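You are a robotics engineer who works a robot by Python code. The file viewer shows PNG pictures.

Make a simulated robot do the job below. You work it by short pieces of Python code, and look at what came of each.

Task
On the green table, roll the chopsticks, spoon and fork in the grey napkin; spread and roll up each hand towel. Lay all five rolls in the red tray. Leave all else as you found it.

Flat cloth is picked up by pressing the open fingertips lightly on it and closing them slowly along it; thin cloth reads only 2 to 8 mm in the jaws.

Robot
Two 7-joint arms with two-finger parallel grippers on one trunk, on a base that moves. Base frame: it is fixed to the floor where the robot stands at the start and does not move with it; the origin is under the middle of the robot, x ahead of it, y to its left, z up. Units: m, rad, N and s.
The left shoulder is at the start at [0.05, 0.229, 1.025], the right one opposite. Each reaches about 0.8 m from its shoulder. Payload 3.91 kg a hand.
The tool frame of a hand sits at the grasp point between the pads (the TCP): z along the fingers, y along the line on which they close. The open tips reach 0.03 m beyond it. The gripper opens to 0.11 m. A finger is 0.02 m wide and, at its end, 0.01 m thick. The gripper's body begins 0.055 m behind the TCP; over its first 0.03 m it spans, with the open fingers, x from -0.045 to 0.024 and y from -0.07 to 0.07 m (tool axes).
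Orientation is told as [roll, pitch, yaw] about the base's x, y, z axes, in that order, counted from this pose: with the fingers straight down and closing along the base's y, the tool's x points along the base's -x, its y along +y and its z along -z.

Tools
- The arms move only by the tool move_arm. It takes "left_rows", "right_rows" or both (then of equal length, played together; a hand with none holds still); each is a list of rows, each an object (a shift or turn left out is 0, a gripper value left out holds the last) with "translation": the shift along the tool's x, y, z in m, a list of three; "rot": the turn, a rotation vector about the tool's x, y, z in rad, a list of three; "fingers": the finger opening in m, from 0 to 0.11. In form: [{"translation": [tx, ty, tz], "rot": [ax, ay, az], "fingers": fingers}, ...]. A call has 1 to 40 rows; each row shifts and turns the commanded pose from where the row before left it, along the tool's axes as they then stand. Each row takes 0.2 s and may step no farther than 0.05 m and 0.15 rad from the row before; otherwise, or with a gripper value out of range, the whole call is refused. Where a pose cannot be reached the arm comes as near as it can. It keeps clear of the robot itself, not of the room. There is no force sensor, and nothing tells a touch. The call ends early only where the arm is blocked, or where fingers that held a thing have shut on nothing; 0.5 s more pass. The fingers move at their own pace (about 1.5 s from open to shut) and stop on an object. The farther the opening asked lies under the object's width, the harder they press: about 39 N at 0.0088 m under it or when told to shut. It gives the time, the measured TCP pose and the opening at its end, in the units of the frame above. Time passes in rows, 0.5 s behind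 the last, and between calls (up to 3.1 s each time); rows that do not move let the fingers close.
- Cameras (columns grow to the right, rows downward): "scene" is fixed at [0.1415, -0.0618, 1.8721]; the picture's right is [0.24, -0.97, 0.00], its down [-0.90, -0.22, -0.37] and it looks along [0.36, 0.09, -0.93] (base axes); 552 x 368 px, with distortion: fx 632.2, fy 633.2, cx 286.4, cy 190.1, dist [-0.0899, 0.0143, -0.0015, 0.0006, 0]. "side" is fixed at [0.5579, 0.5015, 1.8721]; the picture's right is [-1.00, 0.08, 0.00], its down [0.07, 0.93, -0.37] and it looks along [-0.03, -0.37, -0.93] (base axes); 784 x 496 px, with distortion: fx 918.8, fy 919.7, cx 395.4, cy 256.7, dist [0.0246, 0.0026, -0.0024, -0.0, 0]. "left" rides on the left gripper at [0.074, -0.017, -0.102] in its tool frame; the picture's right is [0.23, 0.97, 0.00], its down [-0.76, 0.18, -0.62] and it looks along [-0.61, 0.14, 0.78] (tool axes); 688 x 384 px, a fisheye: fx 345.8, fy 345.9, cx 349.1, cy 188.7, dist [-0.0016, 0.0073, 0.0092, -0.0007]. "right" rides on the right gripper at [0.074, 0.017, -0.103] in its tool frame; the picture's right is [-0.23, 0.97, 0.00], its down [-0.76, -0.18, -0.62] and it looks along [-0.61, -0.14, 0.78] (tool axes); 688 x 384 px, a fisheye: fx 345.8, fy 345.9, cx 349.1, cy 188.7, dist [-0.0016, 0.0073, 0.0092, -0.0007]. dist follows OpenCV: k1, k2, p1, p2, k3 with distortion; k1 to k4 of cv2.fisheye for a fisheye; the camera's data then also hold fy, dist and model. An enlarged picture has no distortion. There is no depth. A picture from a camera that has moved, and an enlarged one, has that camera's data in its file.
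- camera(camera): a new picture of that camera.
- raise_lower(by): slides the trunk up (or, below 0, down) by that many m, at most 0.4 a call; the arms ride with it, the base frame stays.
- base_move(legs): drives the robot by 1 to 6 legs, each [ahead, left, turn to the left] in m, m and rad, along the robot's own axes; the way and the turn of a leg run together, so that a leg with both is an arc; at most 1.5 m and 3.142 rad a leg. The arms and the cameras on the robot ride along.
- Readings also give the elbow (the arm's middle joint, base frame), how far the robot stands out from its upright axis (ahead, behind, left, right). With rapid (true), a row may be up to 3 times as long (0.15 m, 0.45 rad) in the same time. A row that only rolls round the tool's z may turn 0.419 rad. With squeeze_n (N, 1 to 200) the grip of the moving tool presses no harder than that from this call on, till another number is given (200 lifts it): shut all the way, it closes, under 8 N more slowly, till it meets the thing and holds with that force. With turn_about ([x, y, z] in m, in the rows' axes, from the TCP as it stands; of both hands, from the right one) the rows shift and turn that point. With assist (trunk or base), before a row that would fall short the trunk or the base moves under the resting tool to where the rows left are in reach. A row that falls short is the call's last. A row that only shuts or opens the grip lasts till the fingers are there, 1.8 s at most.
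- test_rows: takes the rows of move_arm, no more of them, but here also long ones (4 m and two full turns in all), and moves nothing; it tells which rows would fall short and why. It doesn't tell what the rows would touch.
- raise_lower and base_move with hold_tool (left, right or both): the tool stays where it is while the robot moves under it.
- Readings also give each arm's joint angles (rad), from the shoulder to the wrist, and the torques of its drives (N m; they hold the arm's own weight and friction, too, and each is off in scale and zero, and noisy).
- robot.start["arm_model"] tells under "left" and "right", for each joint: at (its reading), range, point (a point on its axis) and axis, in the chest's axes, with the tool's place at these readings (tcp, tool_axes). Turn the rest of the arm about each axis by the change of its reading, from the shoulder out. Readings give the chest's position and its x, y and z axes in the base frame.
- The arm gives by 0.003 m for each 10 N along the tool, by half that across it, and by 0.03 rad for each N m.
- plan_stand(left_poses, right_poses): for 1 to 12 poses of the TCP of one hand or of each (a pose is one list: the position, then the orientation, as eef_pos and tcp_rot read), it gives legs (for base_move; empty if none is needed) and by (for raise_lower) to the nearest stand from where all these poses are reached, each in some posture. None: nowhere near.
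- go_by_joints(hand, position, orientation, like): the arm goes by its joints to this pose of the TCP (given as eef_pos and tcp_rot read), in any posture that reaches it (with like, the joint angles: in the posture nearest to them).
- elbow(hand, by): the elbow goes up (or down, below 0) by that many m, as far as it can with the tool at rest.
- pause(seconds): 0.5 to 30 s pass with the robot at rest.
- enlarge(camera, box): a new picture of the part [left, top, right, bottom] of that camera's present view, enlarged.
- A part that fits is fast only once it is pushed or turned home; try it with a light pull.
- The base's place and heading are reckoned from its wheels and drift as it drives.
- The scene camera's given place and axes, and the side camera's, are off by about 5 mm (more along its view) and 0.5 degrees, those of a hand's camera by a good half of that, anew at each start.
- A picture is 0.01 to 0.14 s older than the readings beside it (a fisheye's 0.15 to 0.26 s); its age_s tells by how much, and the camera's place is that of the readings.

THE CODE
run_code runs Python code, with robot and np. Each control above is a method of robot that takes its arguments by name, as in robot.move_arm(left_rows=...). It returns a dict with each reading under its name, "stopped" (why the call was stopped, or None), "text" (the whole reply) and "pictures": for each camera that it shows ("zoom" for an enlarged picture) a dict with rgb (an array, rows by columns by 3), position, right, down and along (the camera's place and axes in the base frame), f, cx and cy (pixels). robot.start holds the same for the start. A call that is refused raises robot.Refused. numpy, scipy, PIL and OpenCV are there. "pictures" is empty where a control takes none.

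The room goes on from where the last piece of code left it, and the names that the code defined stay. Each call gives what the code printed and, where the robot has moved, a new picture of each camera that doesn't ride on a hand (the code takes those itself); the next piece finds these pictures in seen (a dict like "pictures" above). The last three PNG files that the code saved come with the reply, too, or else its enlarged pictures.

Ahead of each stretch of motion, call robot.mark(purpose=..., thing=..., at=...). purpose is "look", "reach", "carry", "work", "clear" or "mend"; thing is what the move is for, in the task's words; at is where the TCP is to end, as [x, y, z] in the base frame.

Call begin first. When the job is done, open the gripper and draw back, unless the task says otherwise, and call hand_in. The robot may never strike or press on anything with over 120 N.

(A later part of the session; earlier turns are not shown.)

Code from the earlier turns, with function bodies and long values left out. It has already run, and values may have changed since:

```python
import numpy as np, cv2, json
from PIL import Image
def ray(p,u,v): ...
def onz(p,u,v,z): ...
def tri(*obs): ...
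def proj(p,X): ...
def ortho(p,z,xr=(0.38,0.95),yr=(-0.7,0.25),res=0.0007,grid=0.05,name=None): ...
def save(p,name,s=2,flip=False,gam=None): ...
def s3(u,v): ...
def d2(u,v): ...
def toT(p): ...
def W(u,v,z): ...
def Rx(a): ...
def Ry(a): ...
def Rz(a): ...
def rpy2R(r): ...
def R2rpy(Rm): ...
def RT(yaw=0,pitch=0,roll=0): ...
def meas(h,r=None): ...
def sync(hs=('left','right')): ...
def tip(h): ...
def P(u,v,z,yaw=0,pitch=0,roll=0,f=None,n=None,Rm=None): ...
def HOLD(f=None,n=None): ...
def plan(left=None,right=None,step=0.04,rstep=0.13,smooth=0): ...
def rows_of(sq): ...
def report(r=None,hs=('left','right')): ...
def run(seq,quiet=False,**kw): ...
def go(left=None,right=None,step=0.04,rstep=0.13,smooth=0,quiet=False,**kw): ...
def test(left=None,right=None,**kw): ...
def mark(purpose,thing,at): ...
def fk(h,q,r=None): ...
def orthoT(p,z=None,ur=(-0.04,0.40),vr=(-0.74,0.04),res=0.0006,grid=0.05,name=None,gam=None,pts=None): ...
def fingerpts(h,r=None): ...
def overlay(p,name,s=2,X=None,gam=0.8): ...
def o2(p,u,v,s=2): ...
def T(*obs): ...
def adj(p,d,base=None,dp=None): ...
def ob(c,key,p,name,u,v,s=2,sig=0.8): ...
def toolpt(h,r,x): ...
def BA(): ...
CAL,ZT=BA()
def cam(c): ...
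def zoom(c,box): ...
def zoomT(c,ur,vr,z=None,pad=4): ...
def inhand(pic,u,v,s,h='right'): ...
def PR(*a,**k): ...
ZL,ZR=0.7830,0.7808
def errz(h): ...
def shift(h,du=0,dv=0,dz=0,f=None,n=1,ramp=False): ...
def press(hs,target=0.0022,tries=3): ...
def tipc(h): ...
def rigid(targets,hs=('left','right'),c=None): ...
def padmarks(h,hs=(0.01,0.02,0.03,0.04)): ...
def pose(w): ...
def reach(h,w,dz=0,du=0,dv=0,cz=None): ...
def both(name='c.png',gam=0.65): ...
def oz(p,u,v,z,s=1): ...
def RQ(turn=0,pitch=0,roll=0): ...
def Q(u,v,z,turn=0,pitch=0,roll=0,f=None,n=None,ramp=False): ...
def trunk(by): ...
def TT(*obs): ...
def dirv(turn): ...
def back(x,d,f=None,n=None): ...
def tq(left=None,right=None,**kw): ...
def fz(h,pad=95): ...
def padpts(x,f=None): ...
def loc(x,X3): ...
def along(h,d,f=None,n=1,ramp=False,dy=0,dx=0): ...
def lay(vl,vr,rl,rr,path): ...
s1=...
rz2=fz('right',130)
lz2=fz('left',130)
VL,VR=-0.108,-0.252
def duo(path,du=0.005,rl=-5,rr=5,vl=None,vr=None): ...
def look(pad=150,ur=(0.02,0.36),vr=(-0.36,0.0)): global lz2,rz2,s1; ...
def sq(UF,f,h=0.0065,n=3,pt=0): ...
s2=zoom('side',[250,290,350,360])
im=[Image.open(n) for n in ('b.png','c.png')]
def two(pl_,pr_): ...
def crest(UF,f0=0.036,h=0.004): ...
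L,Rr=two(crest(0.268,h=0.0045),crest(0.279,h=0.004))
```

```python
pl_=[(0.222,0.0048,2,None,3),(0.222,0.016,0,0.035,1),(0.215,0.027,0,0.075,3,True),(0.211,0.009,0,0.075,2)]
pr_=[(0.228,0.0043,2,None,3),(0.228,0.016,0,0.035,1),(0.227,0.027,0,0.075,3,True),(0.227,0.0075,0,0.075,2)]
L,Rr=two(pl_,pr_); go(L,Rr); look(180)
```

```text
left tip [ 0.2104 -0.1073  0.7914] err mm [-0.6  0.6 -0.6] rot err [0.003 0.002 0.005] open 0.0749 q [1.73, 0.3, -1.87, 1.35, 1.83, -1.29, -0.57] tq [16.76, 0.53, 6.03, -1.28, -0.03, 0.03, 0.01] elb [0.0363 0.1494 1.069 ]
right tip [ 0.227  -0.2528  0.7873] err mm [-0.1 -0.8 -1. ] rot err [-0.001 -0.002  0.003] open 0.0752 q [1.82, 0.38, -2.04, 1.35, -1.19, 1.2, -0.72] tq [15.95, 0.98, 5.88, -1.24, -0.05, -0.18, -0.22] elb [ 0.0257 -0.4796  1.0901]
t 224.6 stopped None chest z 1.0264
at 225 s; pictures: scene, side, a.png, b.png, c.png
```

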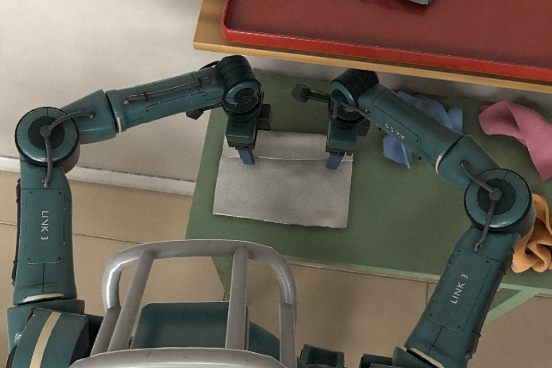

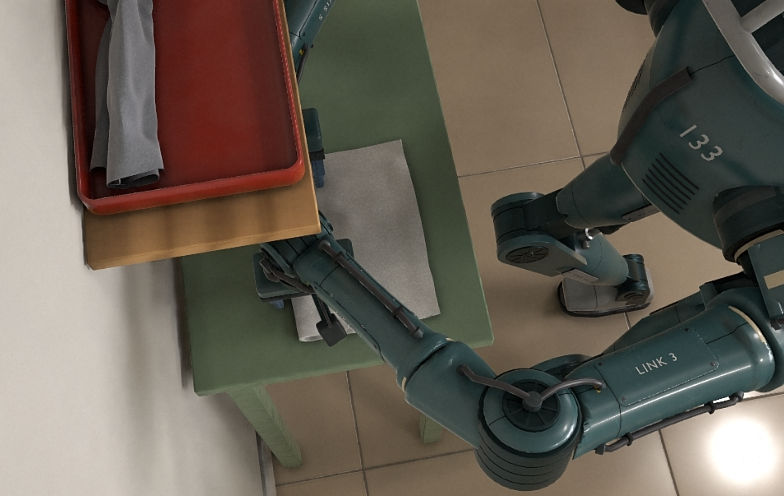

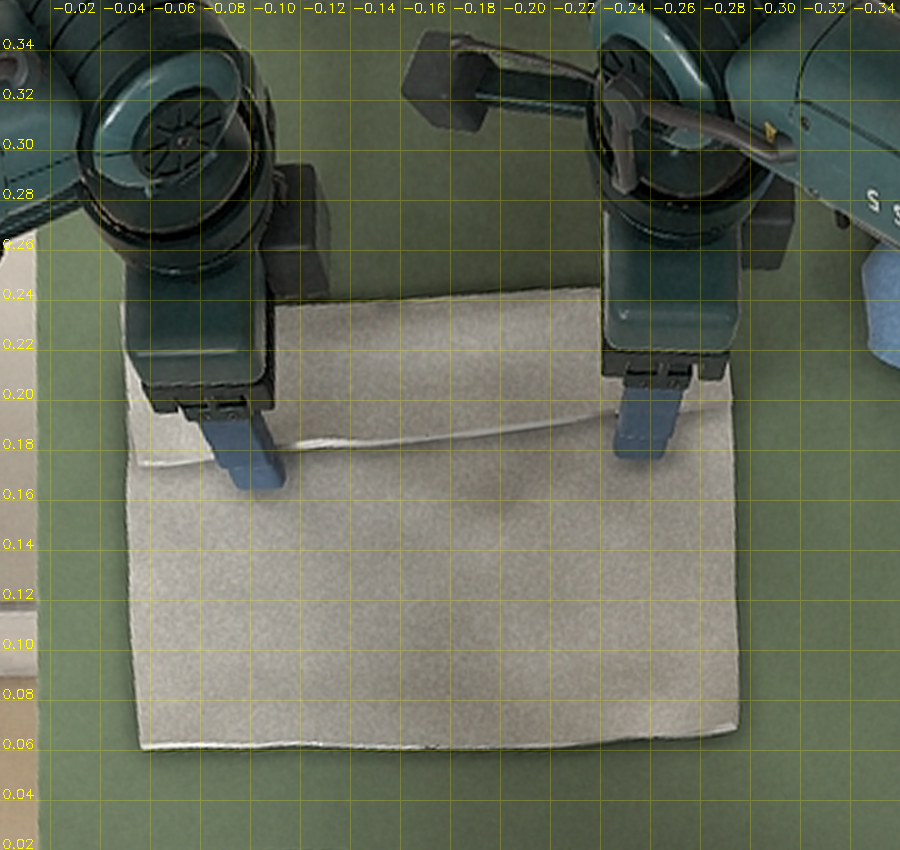

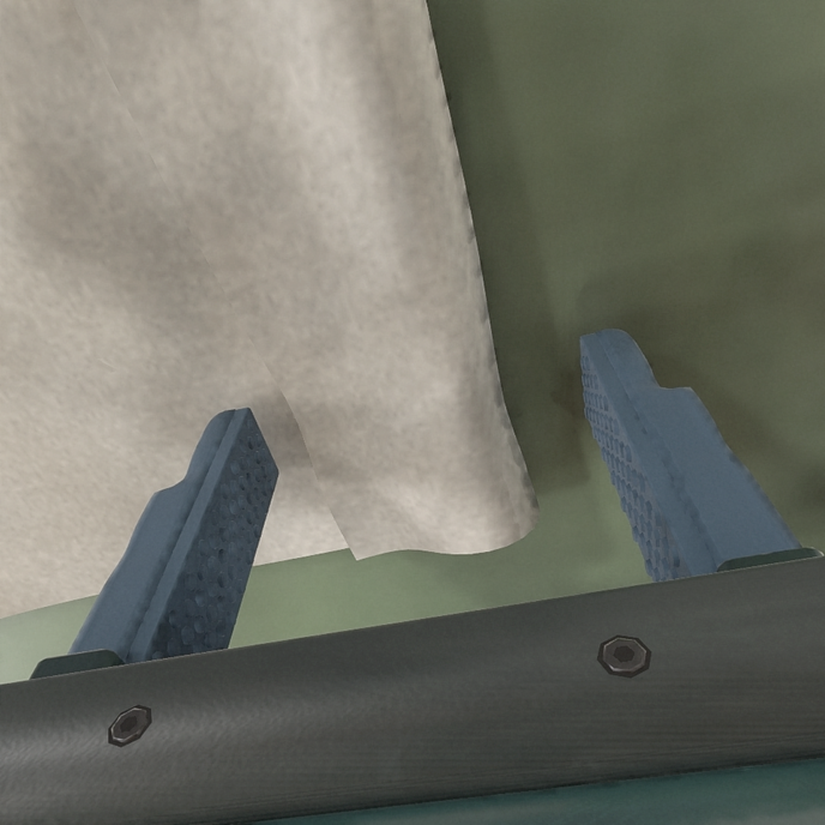

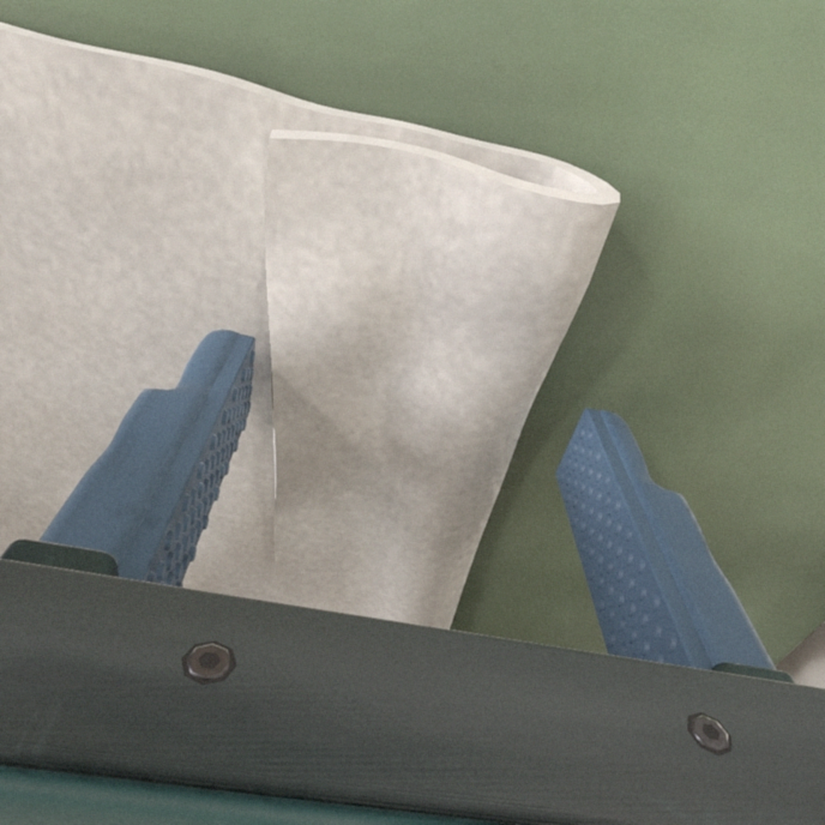

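```python
L,Rr=two([(0.2125,0.008,0,0.072,1),(0.257,0.008,0,0.058,5,True)],[(0.229,0.007,0,0.072,1),(0.258,0.007,0,0.058,5,True)]); go(L,Rr); look(160)
```

```text
left tip [ 0.2568 -0.1078  0.7909] err mm [-0.1  0.4 -0.1] rot err [-0.007  0.002  0.005] open 0.0578 q [1.68, 0.2, -1.83, 1.07, 1.85, -1.34, -0.74] tq [17.34, 0.51, 5.43, -1.14, -0.1, 0.1, 0.02] elb [0.0438 0.1205 1.0539]
right tip [ 0.258  -0.2527  0.7874] err mm [ 0.  -0.7 -0.4] rot err [0.001 0.    0.003] open 0.0581 q [1.77, 0.31, -2.01, 1.16, -1.17, 1.25, -0.83] tq [16.39, 1.12, 5.27, -1.64, -0.06, -0.14, -0.23] elb [ 0.0336 -0.4594  1.0771]
t 226.3 stopped None chest z 1.0264
at 226 s; pictures: scene, side, a.png, b.png, c.png
```

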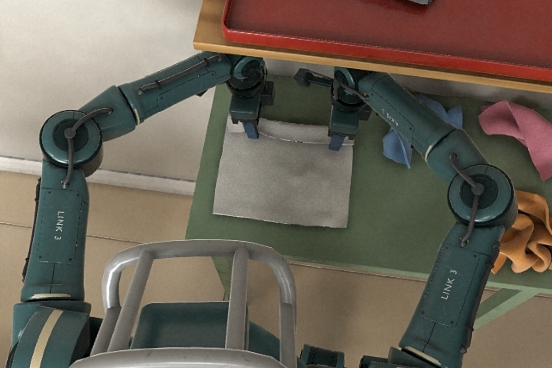

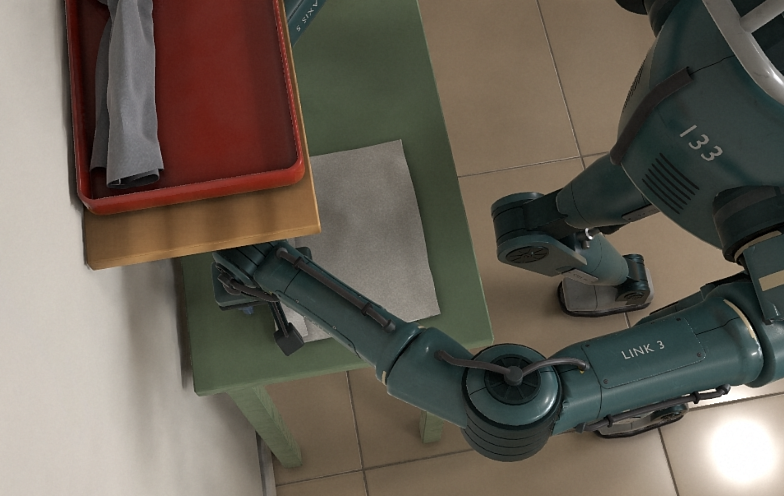

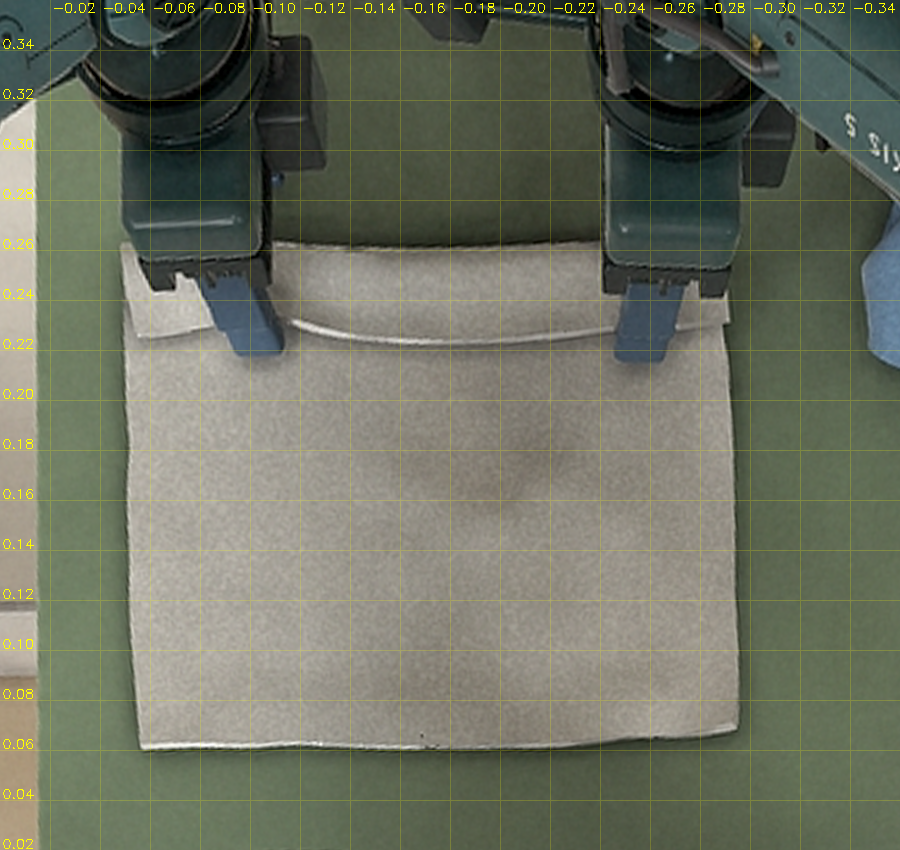

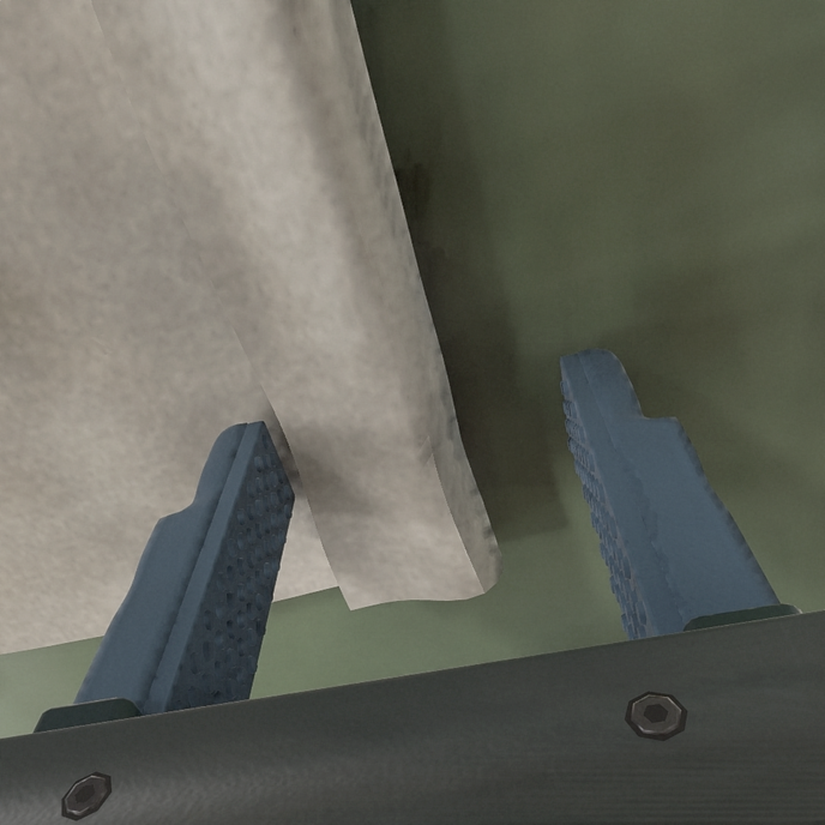

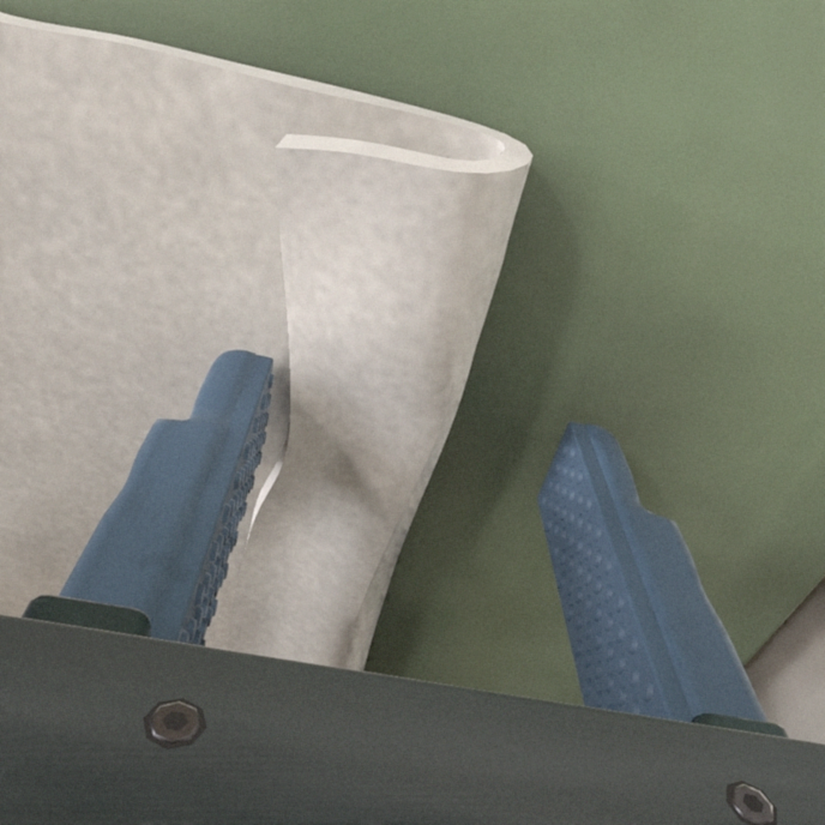

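```python
L,Rr=two([(0.253,0.009,0,0.058,1),(0.249,0.024,1,0.05,2,True),(0.252,0.024,4,0.028,2,True)],[(0.254,0.008,0,0.058,1),(0.251,0.024,1,0.05,2,True),(0.256,0.024,4,0.028,2,True)]); go(L,Rr); look(140)
```

```text
left tip [ 0.2518 -0.1079  0.8063] err mm [-0.1  0.1 -0.7] rot err [-0.     0.002  0.004] open 0.0277 q [1.7, 0.17, -1.84, 1.0, 1.93, -1.43, -0.79] tq [16.97, 0.81, 5.25, -1.46, -0.06, 0.02, 0.03] elb [0.0449 0.1101 1.0598]
right tip [ 0.2564 -0.2523  0.8049] err mm [ 0.4 -0.3  0.1] rot err [-0.001 -0.     0.004] open 0.0279 q [1.78, 0.28, -1.98, 1.07, -1.11, 1.36, -0.88] tq [16.46, 1.38, 5.22, -1.22, -0.03, -0.17, -0.19] elb [ 0.0355 -0.4494  1.0779]
t 227.8 stopped None chest z 1.0247
at 228 s; pictures: scene, side, a.png, b.png, c.png
```

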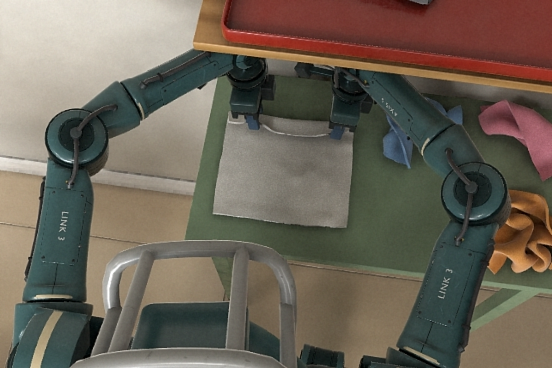

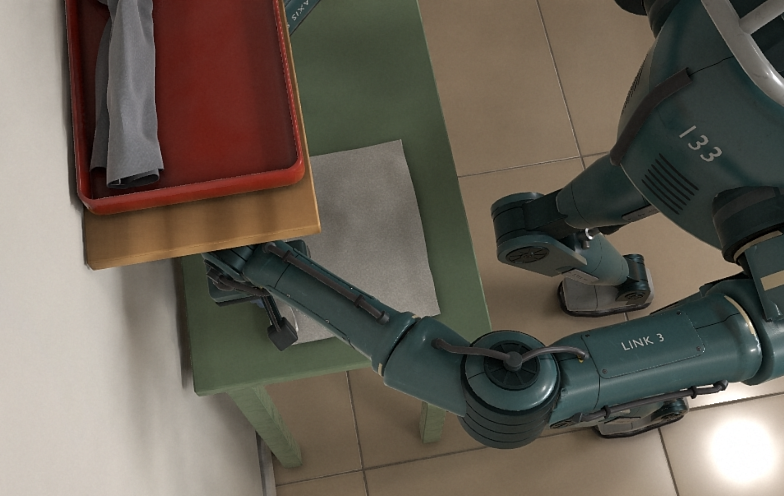

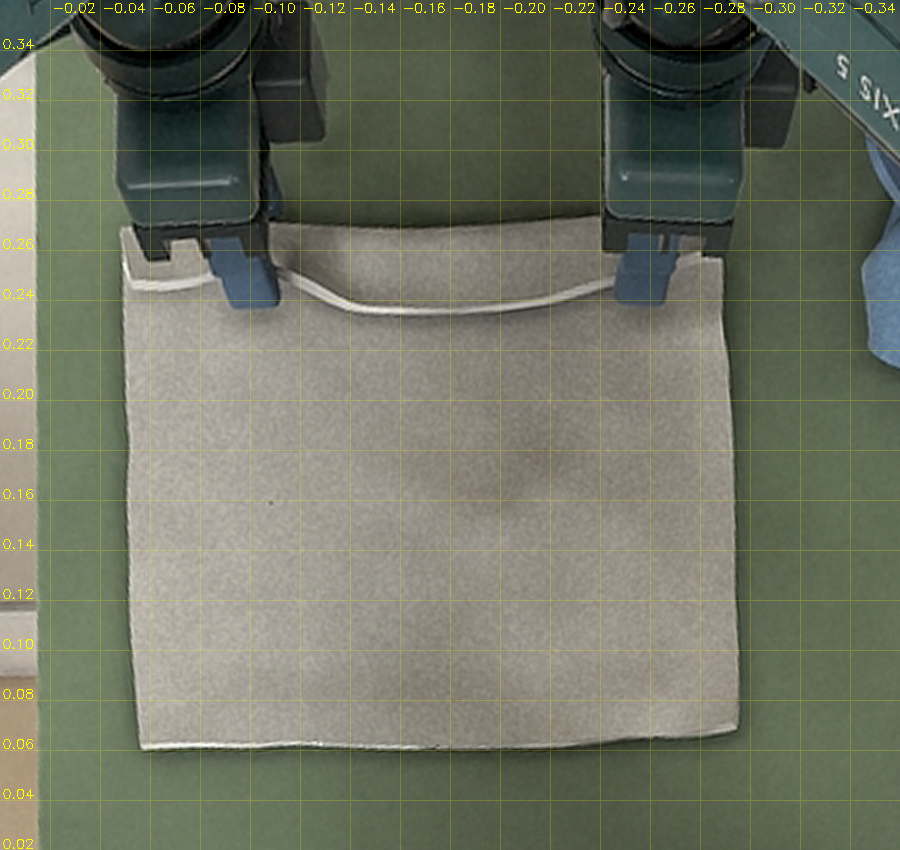

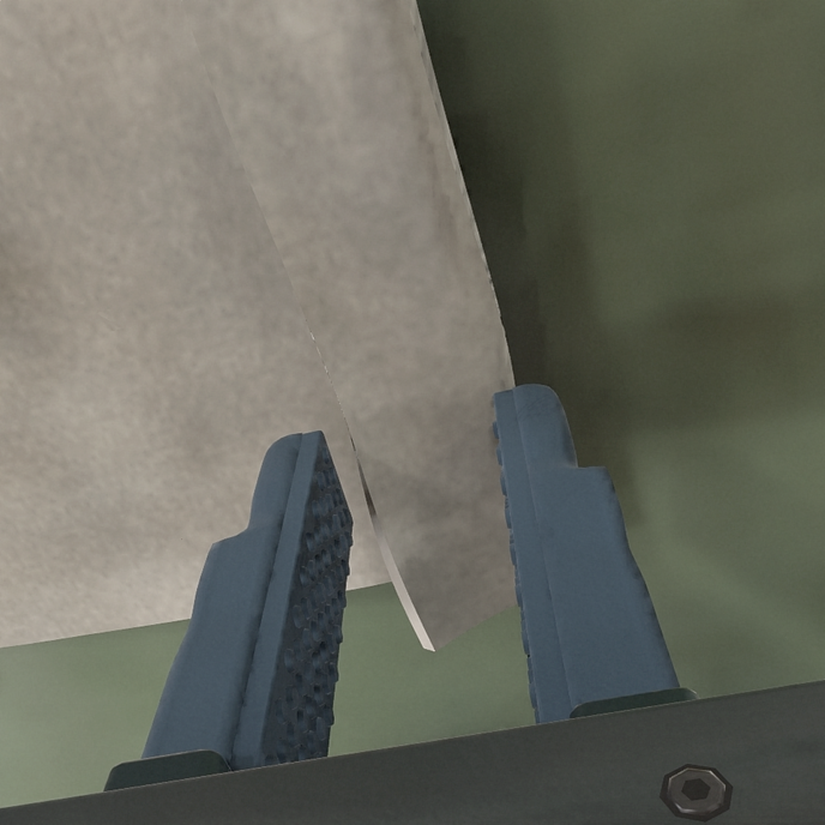

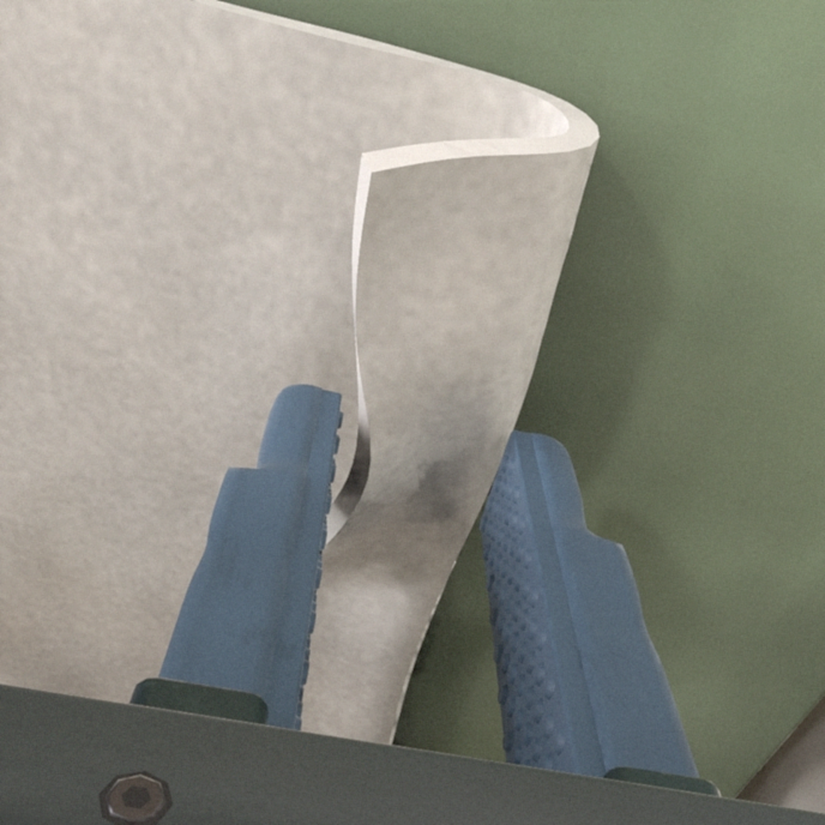

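```python
def onP(p,u,v,z): return proj(p,np.array([W(u,v,z)]))[0]
def sO_(p,u,v,z=None):
    q=onP(p,u,v,ZT+0.01 if z is None else z); return (p,q[0],q[1])
TT(o2(lz2,368,160,1.2),sO_(s1,0.2465,-0.053))
TT(o2(rz2,432,650,1.2),sO_(s1,0.257,-0.289))
print([oz(lz2,365,440,z,1.2).tolist() for z in (0.80,0.806,0.812)])
print([oz(rz2,365,490,z,1.2).tolist() for z in (0.80,0.806,0.812)])
```

```text
[ 0.2348 -0.0579  0.8187] [1. 1.]
[ 0.2501 -0.2894  0.8105] [1.8 1.8]
[[0.243, -0.1109, 0.8], [0.243, -0.1069, 0.806], [0.243, -0.1029, 0.812]]
[[0.2444, -0.2598, 0.8], [0.2461, -0.2569, 0.806], [0.2477, -0.254, 0.812]]
at 228 s; pictures: none, as the robot has not moved
```

```python
def hop(n0,h=0.0045):
    return [(n0+0.010,0.043,3,0.027,2),(n0+0.029,0.042,3,0.027,1),(n0+0.025,0.028,3,0.027,1),(n0+0.018,0.014,4,0.027,1),(n0+0.0135,h,5,0.027,2)]
L,Rr=two(hop(0.241,0.0047),hop(0.246,0.0042)); go(L,Rr); look(140)
```

```text
left tip [ 0.2543 -0.1072  0.7887] err mm [-0.4  0.9  1. ] rot err [ 0.    -0.004  0.005] open 0.0276 q [1.66, 0.16, -1.82, 0.96, 1.9, -1.43, -0.81] tq [15.71, -0.36, 4.42, -1.15, 0.12, -0.26, -0.06] elb [0.0464 0.1061 1.0461]
right tip [ 0.26   -0.2522  0.7861] err mm [ 0.4 -0.1  1.1] rot err [-0.003 -0.004  0.005] open 0.0279 q [1.73, 0.26, -1.98, 1.02, -1.12, 1.36, -0.91] tq [14.78, 1.08, 3.87, -0.83, 0.11, 0.01, -0.22] elb [ 0.0391 -0.4429  1.0649]
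t 229.6 stopped None chest z 1.0248
at 230 s; pictures: scene, side, a.png, b.png, c.png
```

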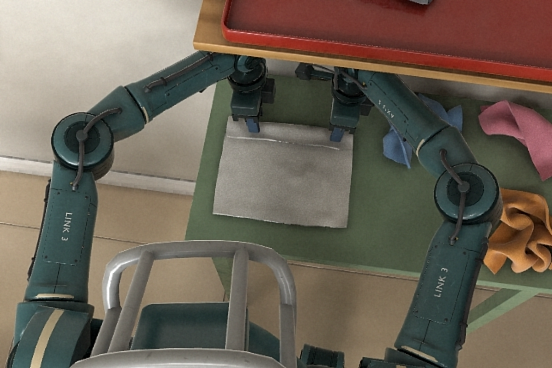

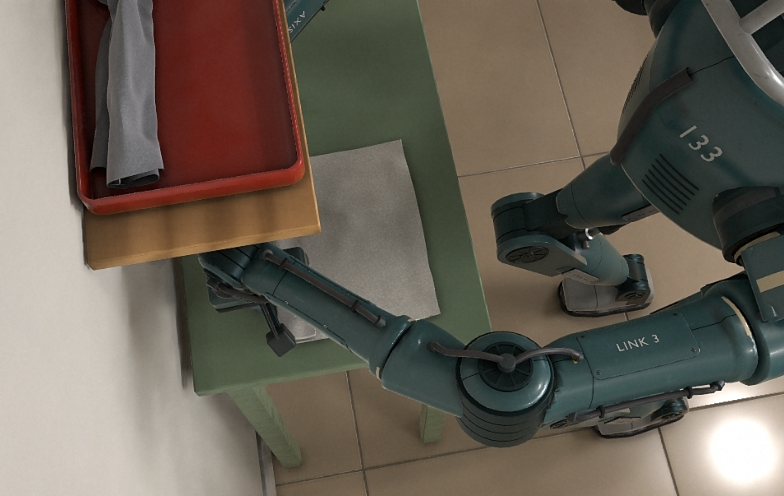

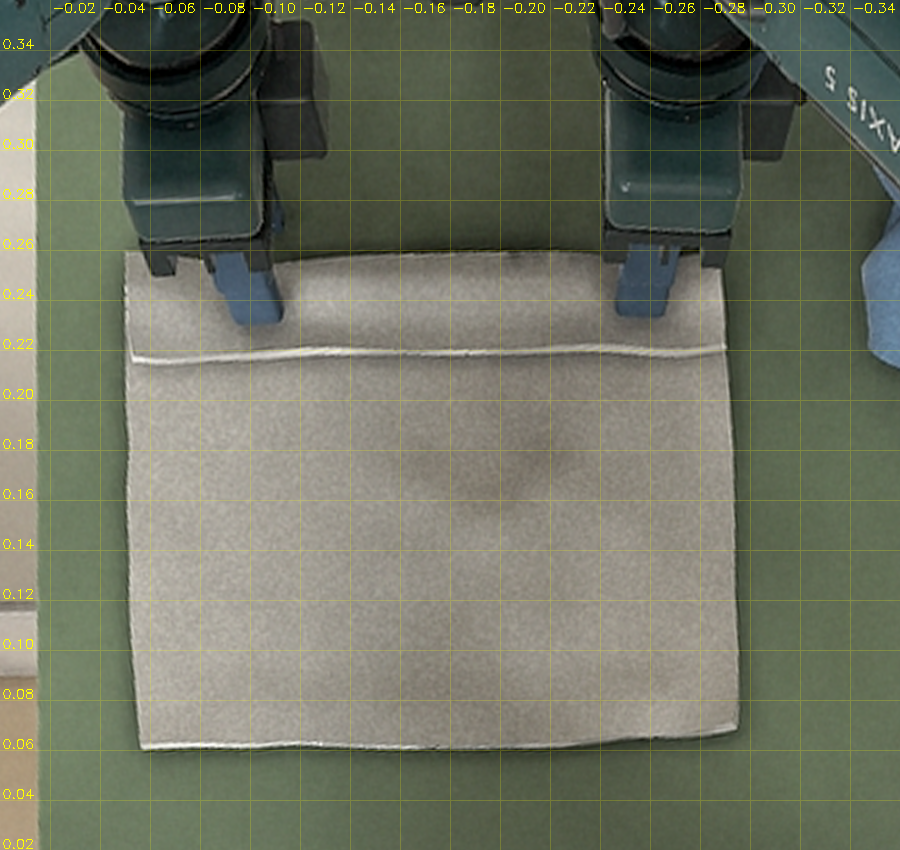

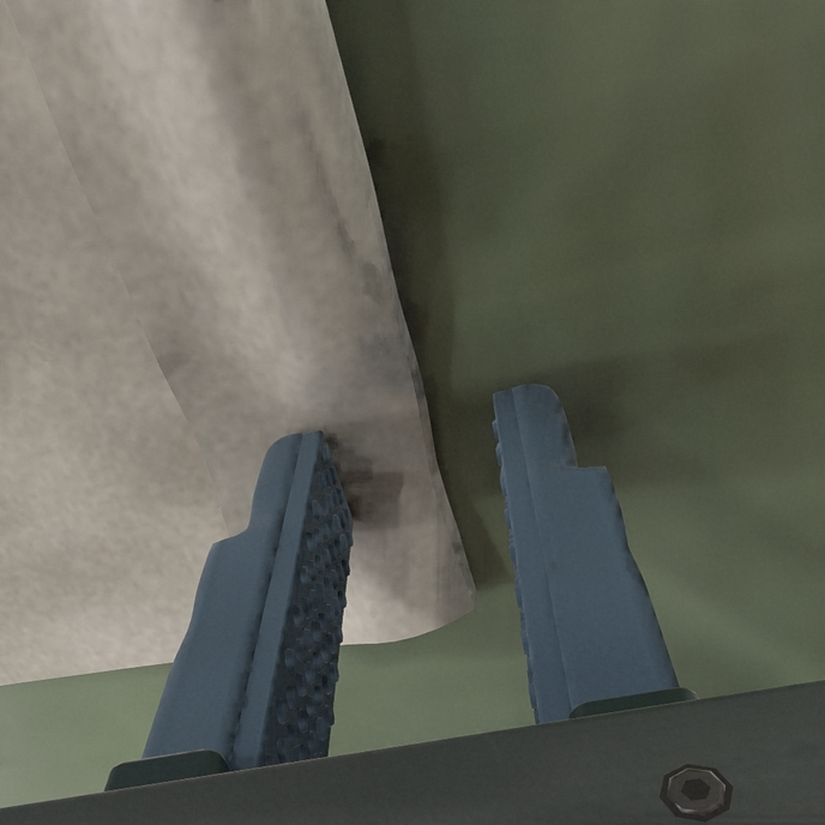

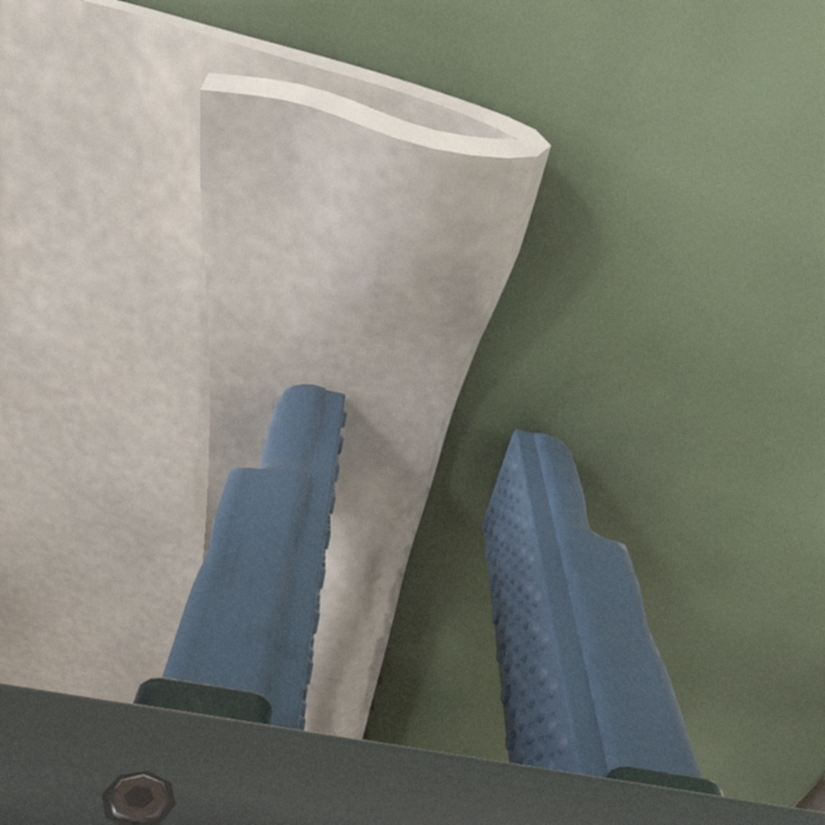

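```python
go([HOLD(f=0,n=1)],[HOLD(f=0,n=1)],squeeze_n=22); look(130)
```

```text
left tip [ 0.2545 -0.107   0.7898] err mm [-0.   1.1  2.1] rot err [-0.004 -0.002  0.007] open 0.0029 q [1.66, 0.16, -1.82, 0.95, 1.9, -1.43, -0.81] tq [14.44, -0.33, 3.9, -0.75, 0.05, -0.03, -0.03] elb [0.0462 0.106  1.045 ]
right tip [ 0.2599 -0.2522  0.7872] err mm [ 0.4 -0.1  2.2] rot err [-0.003 -0.001  0.004] open 0.0 q [1.73, 0.26, -1.98, 1.01, -1.12, 1.37, -0.91] tq [14.52, 0.26, 3.85, -1.41, -0.05, -0.21, -0.22] elb [ 0.0394 -0.4417  1.064 ]
t 234.7 stopped None chest z 1.0247
at 235 s; pictures: scene, side, a.png, b.png, c.png
```

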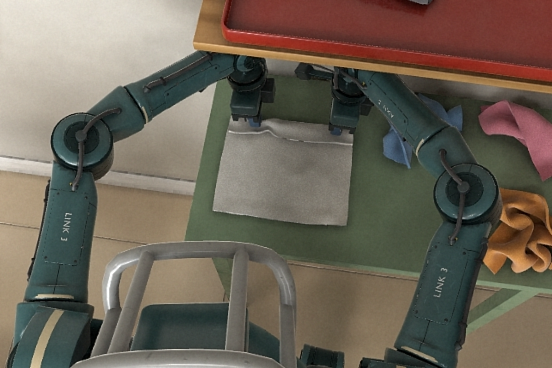

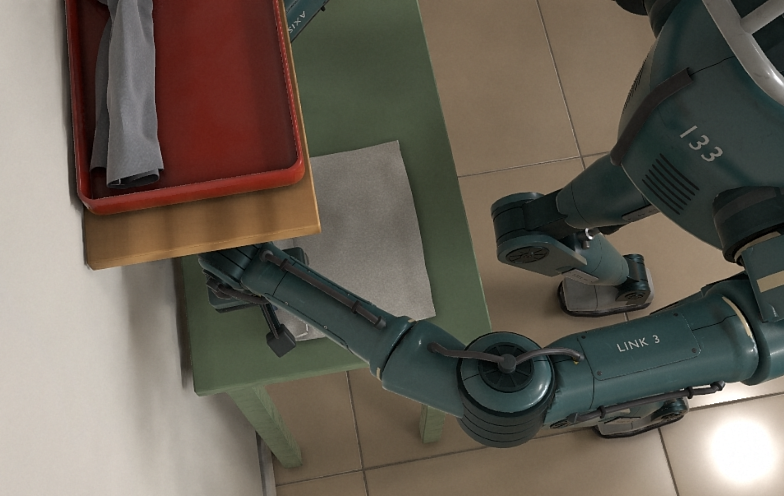

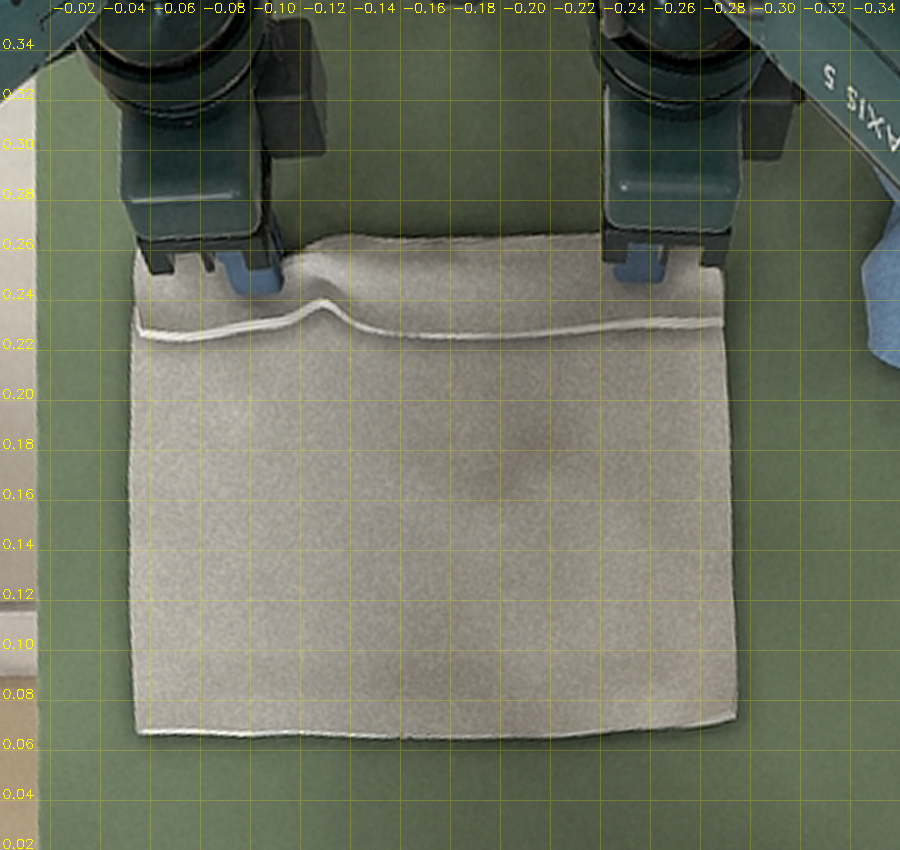

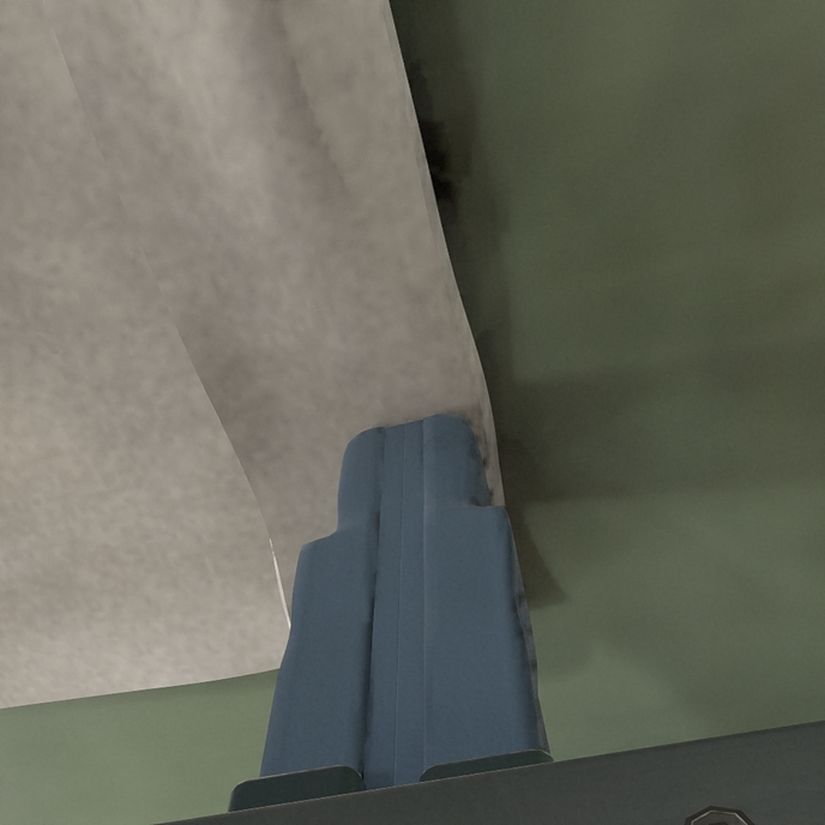

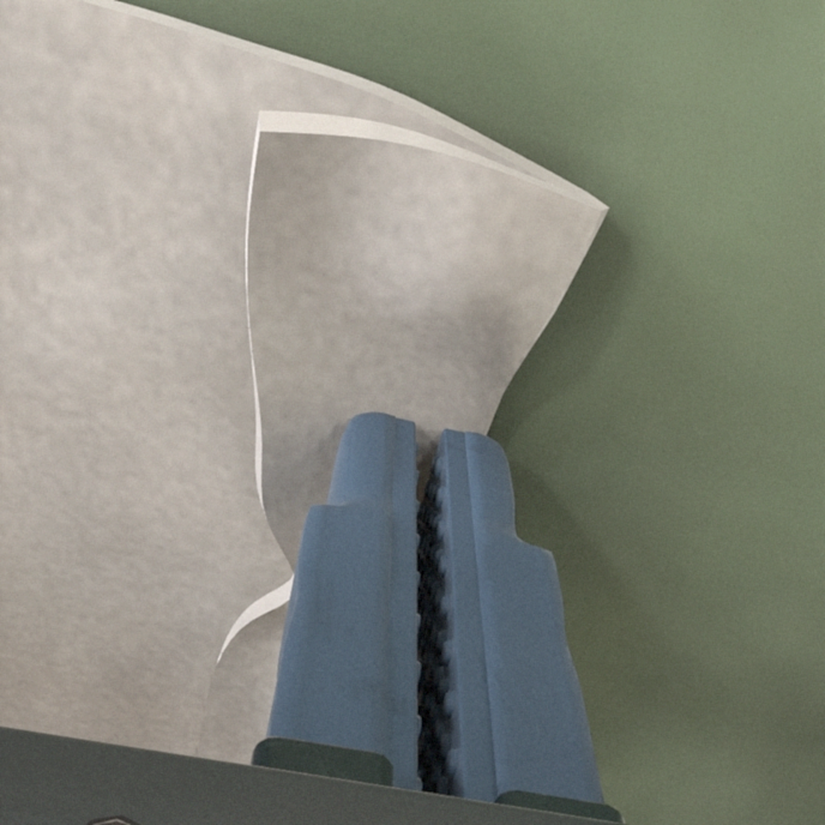

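```python
mark('mend','white hand towel',W(0.26,-0.252,0.815))
def rehop(uc,h): return [(uc,0.0105,5,0.006,1),(uc+0.001,0.013,6,0.034,2),(uc+0.001,0.0125,7,0.034,1),(uc,h,7,0.034,2)]
L,Rr=two(rehop(0.2545,0.0030),rehop(0.260,0.0026)); go(L,Rr,squeeze_n=200); look(140)
```

```text
left tip [ 0.2547 -0.1075  0.7873] err mm [0.1 0.5 1.3] rot err [ 0.002 -0.002  0.006] open 0.034 q [1.64, 0.13, -1.83, 0.88, 1.93, -1.46, -0.84] tq [15.9, 0.03, 4.23, -1.21, -0.02, -0.11, -0.03] elb [0.0473 0.0958 1.044 ]
right tip [ 0.2609 -0.2524  0.7849] err mm [ 0.8 -0.4  1.5] rot err [ 0.001 -0.006  0.005] open 0.034 q [1.7, 0.23, -1.97, 0.95, -1.1, 1.4, -0.94] tq [14.83, 0.04, 3.79, -1.26, -0.02, 0.0, -0.28] elb [ 0.0416 -0.4359  1.0601]
t 236.4 stopped None chest z 1.027
at 236 s; pictures: scene, side, a.png, b.png, c.png
```

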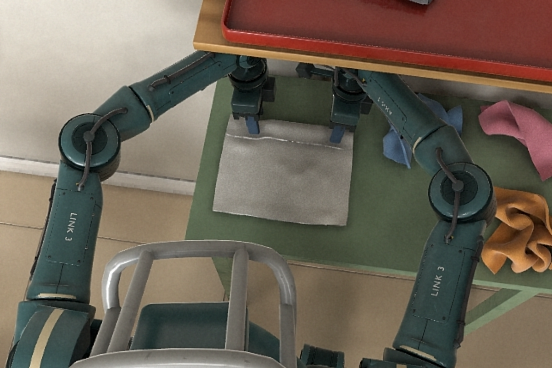

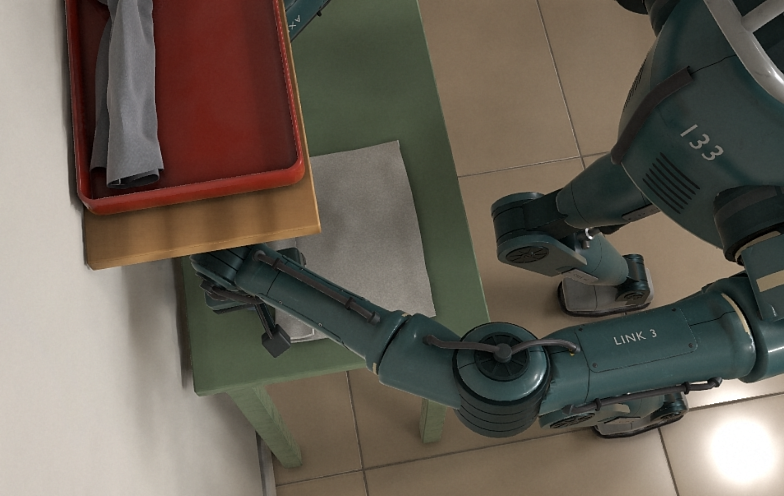

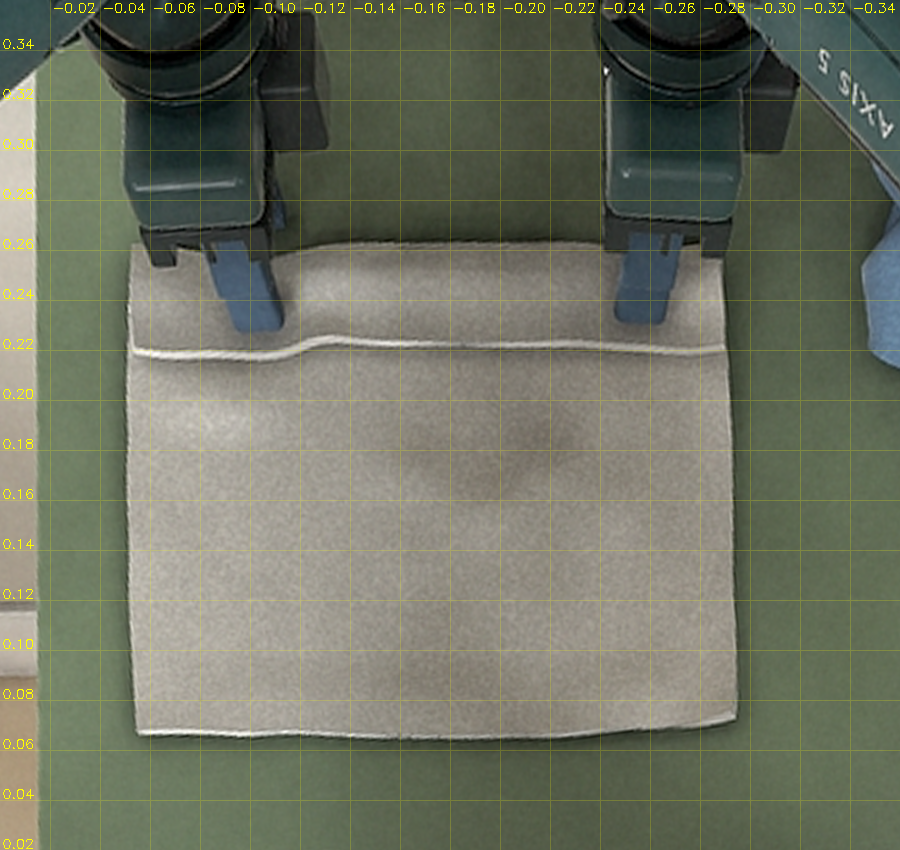

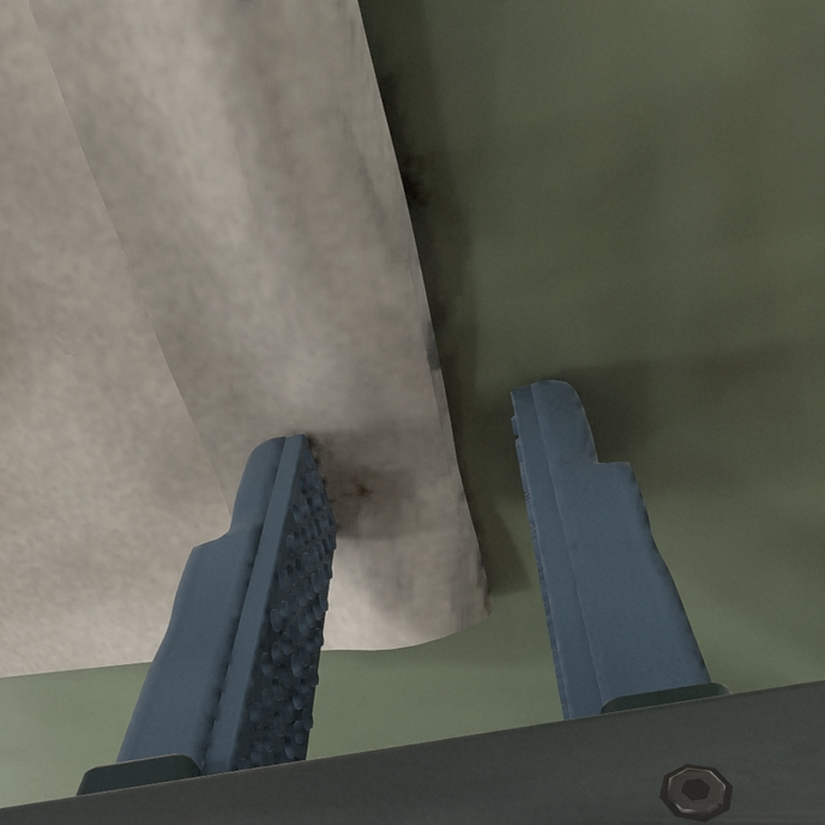

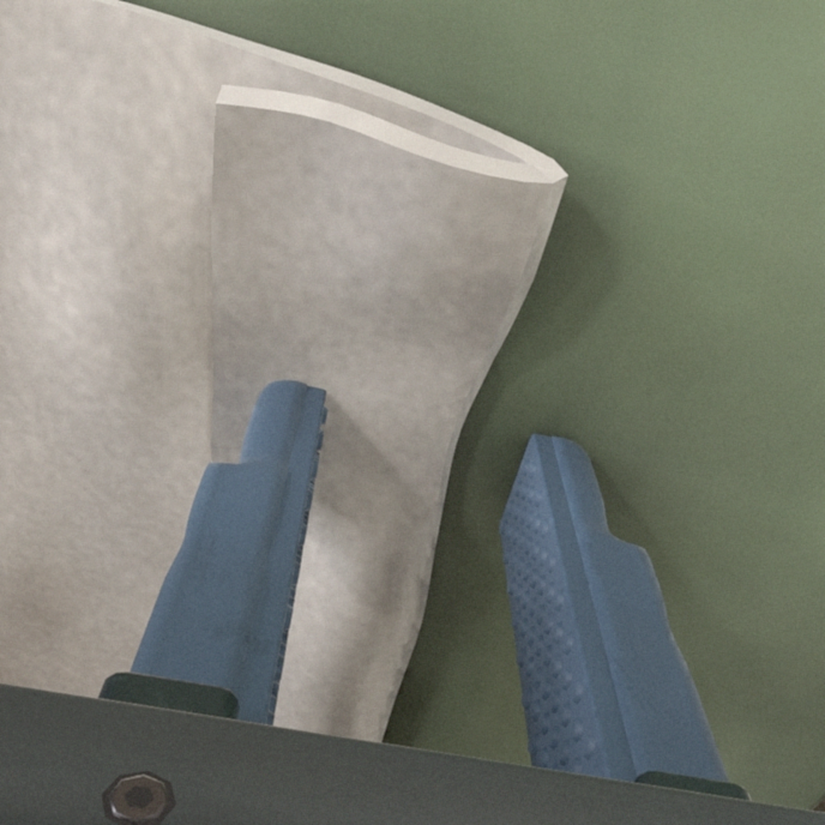

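```python
mark('work','white hand towel',W(0.262,-0.252,0.815))
L,Rr=two([(0.2555,0.0032,13,0.015,3,True)],[(0.2615,0.0028,13,0.015,3,True)]); r=tq(L,Rr)
if 'every row' in r['text']: go(L,Rr); look(120)
```

```text
3 every row is in reach
left tip [ 0.2555 -0.1074  0.7875] err mm [-0.1  0.7  1.3] rot err [-0.004 -0.001  0.005] open 0.0152 q [1.6, 0.03, -1.8, 0.64, 1.98, -1.59, -0.96] tq [15.77, 0.08, 3.43, -1.41, -0.11, 0.04, -0.02] elb [0.0484 0.0657 1.0311]
right tip [ 0.2619 -0.2521  0.7854] err mm [ 0.4 -0.   1.8] rot err [-0.003 -0.001  0.003] open 0.0154 q [1.65, 0.14, -1.95, 0.71, -1.04, 1.55, -1.05] tq [15.61, 1.12, 2.4, -1.29, -0.17, 0.0, -0.22] elb [ 0.0469 -0.4052  1.045 ]
t 237.5 stopped None chest z 1.0269
at 237 s; pictures: scene, side, a.png, b.png, c.png
```

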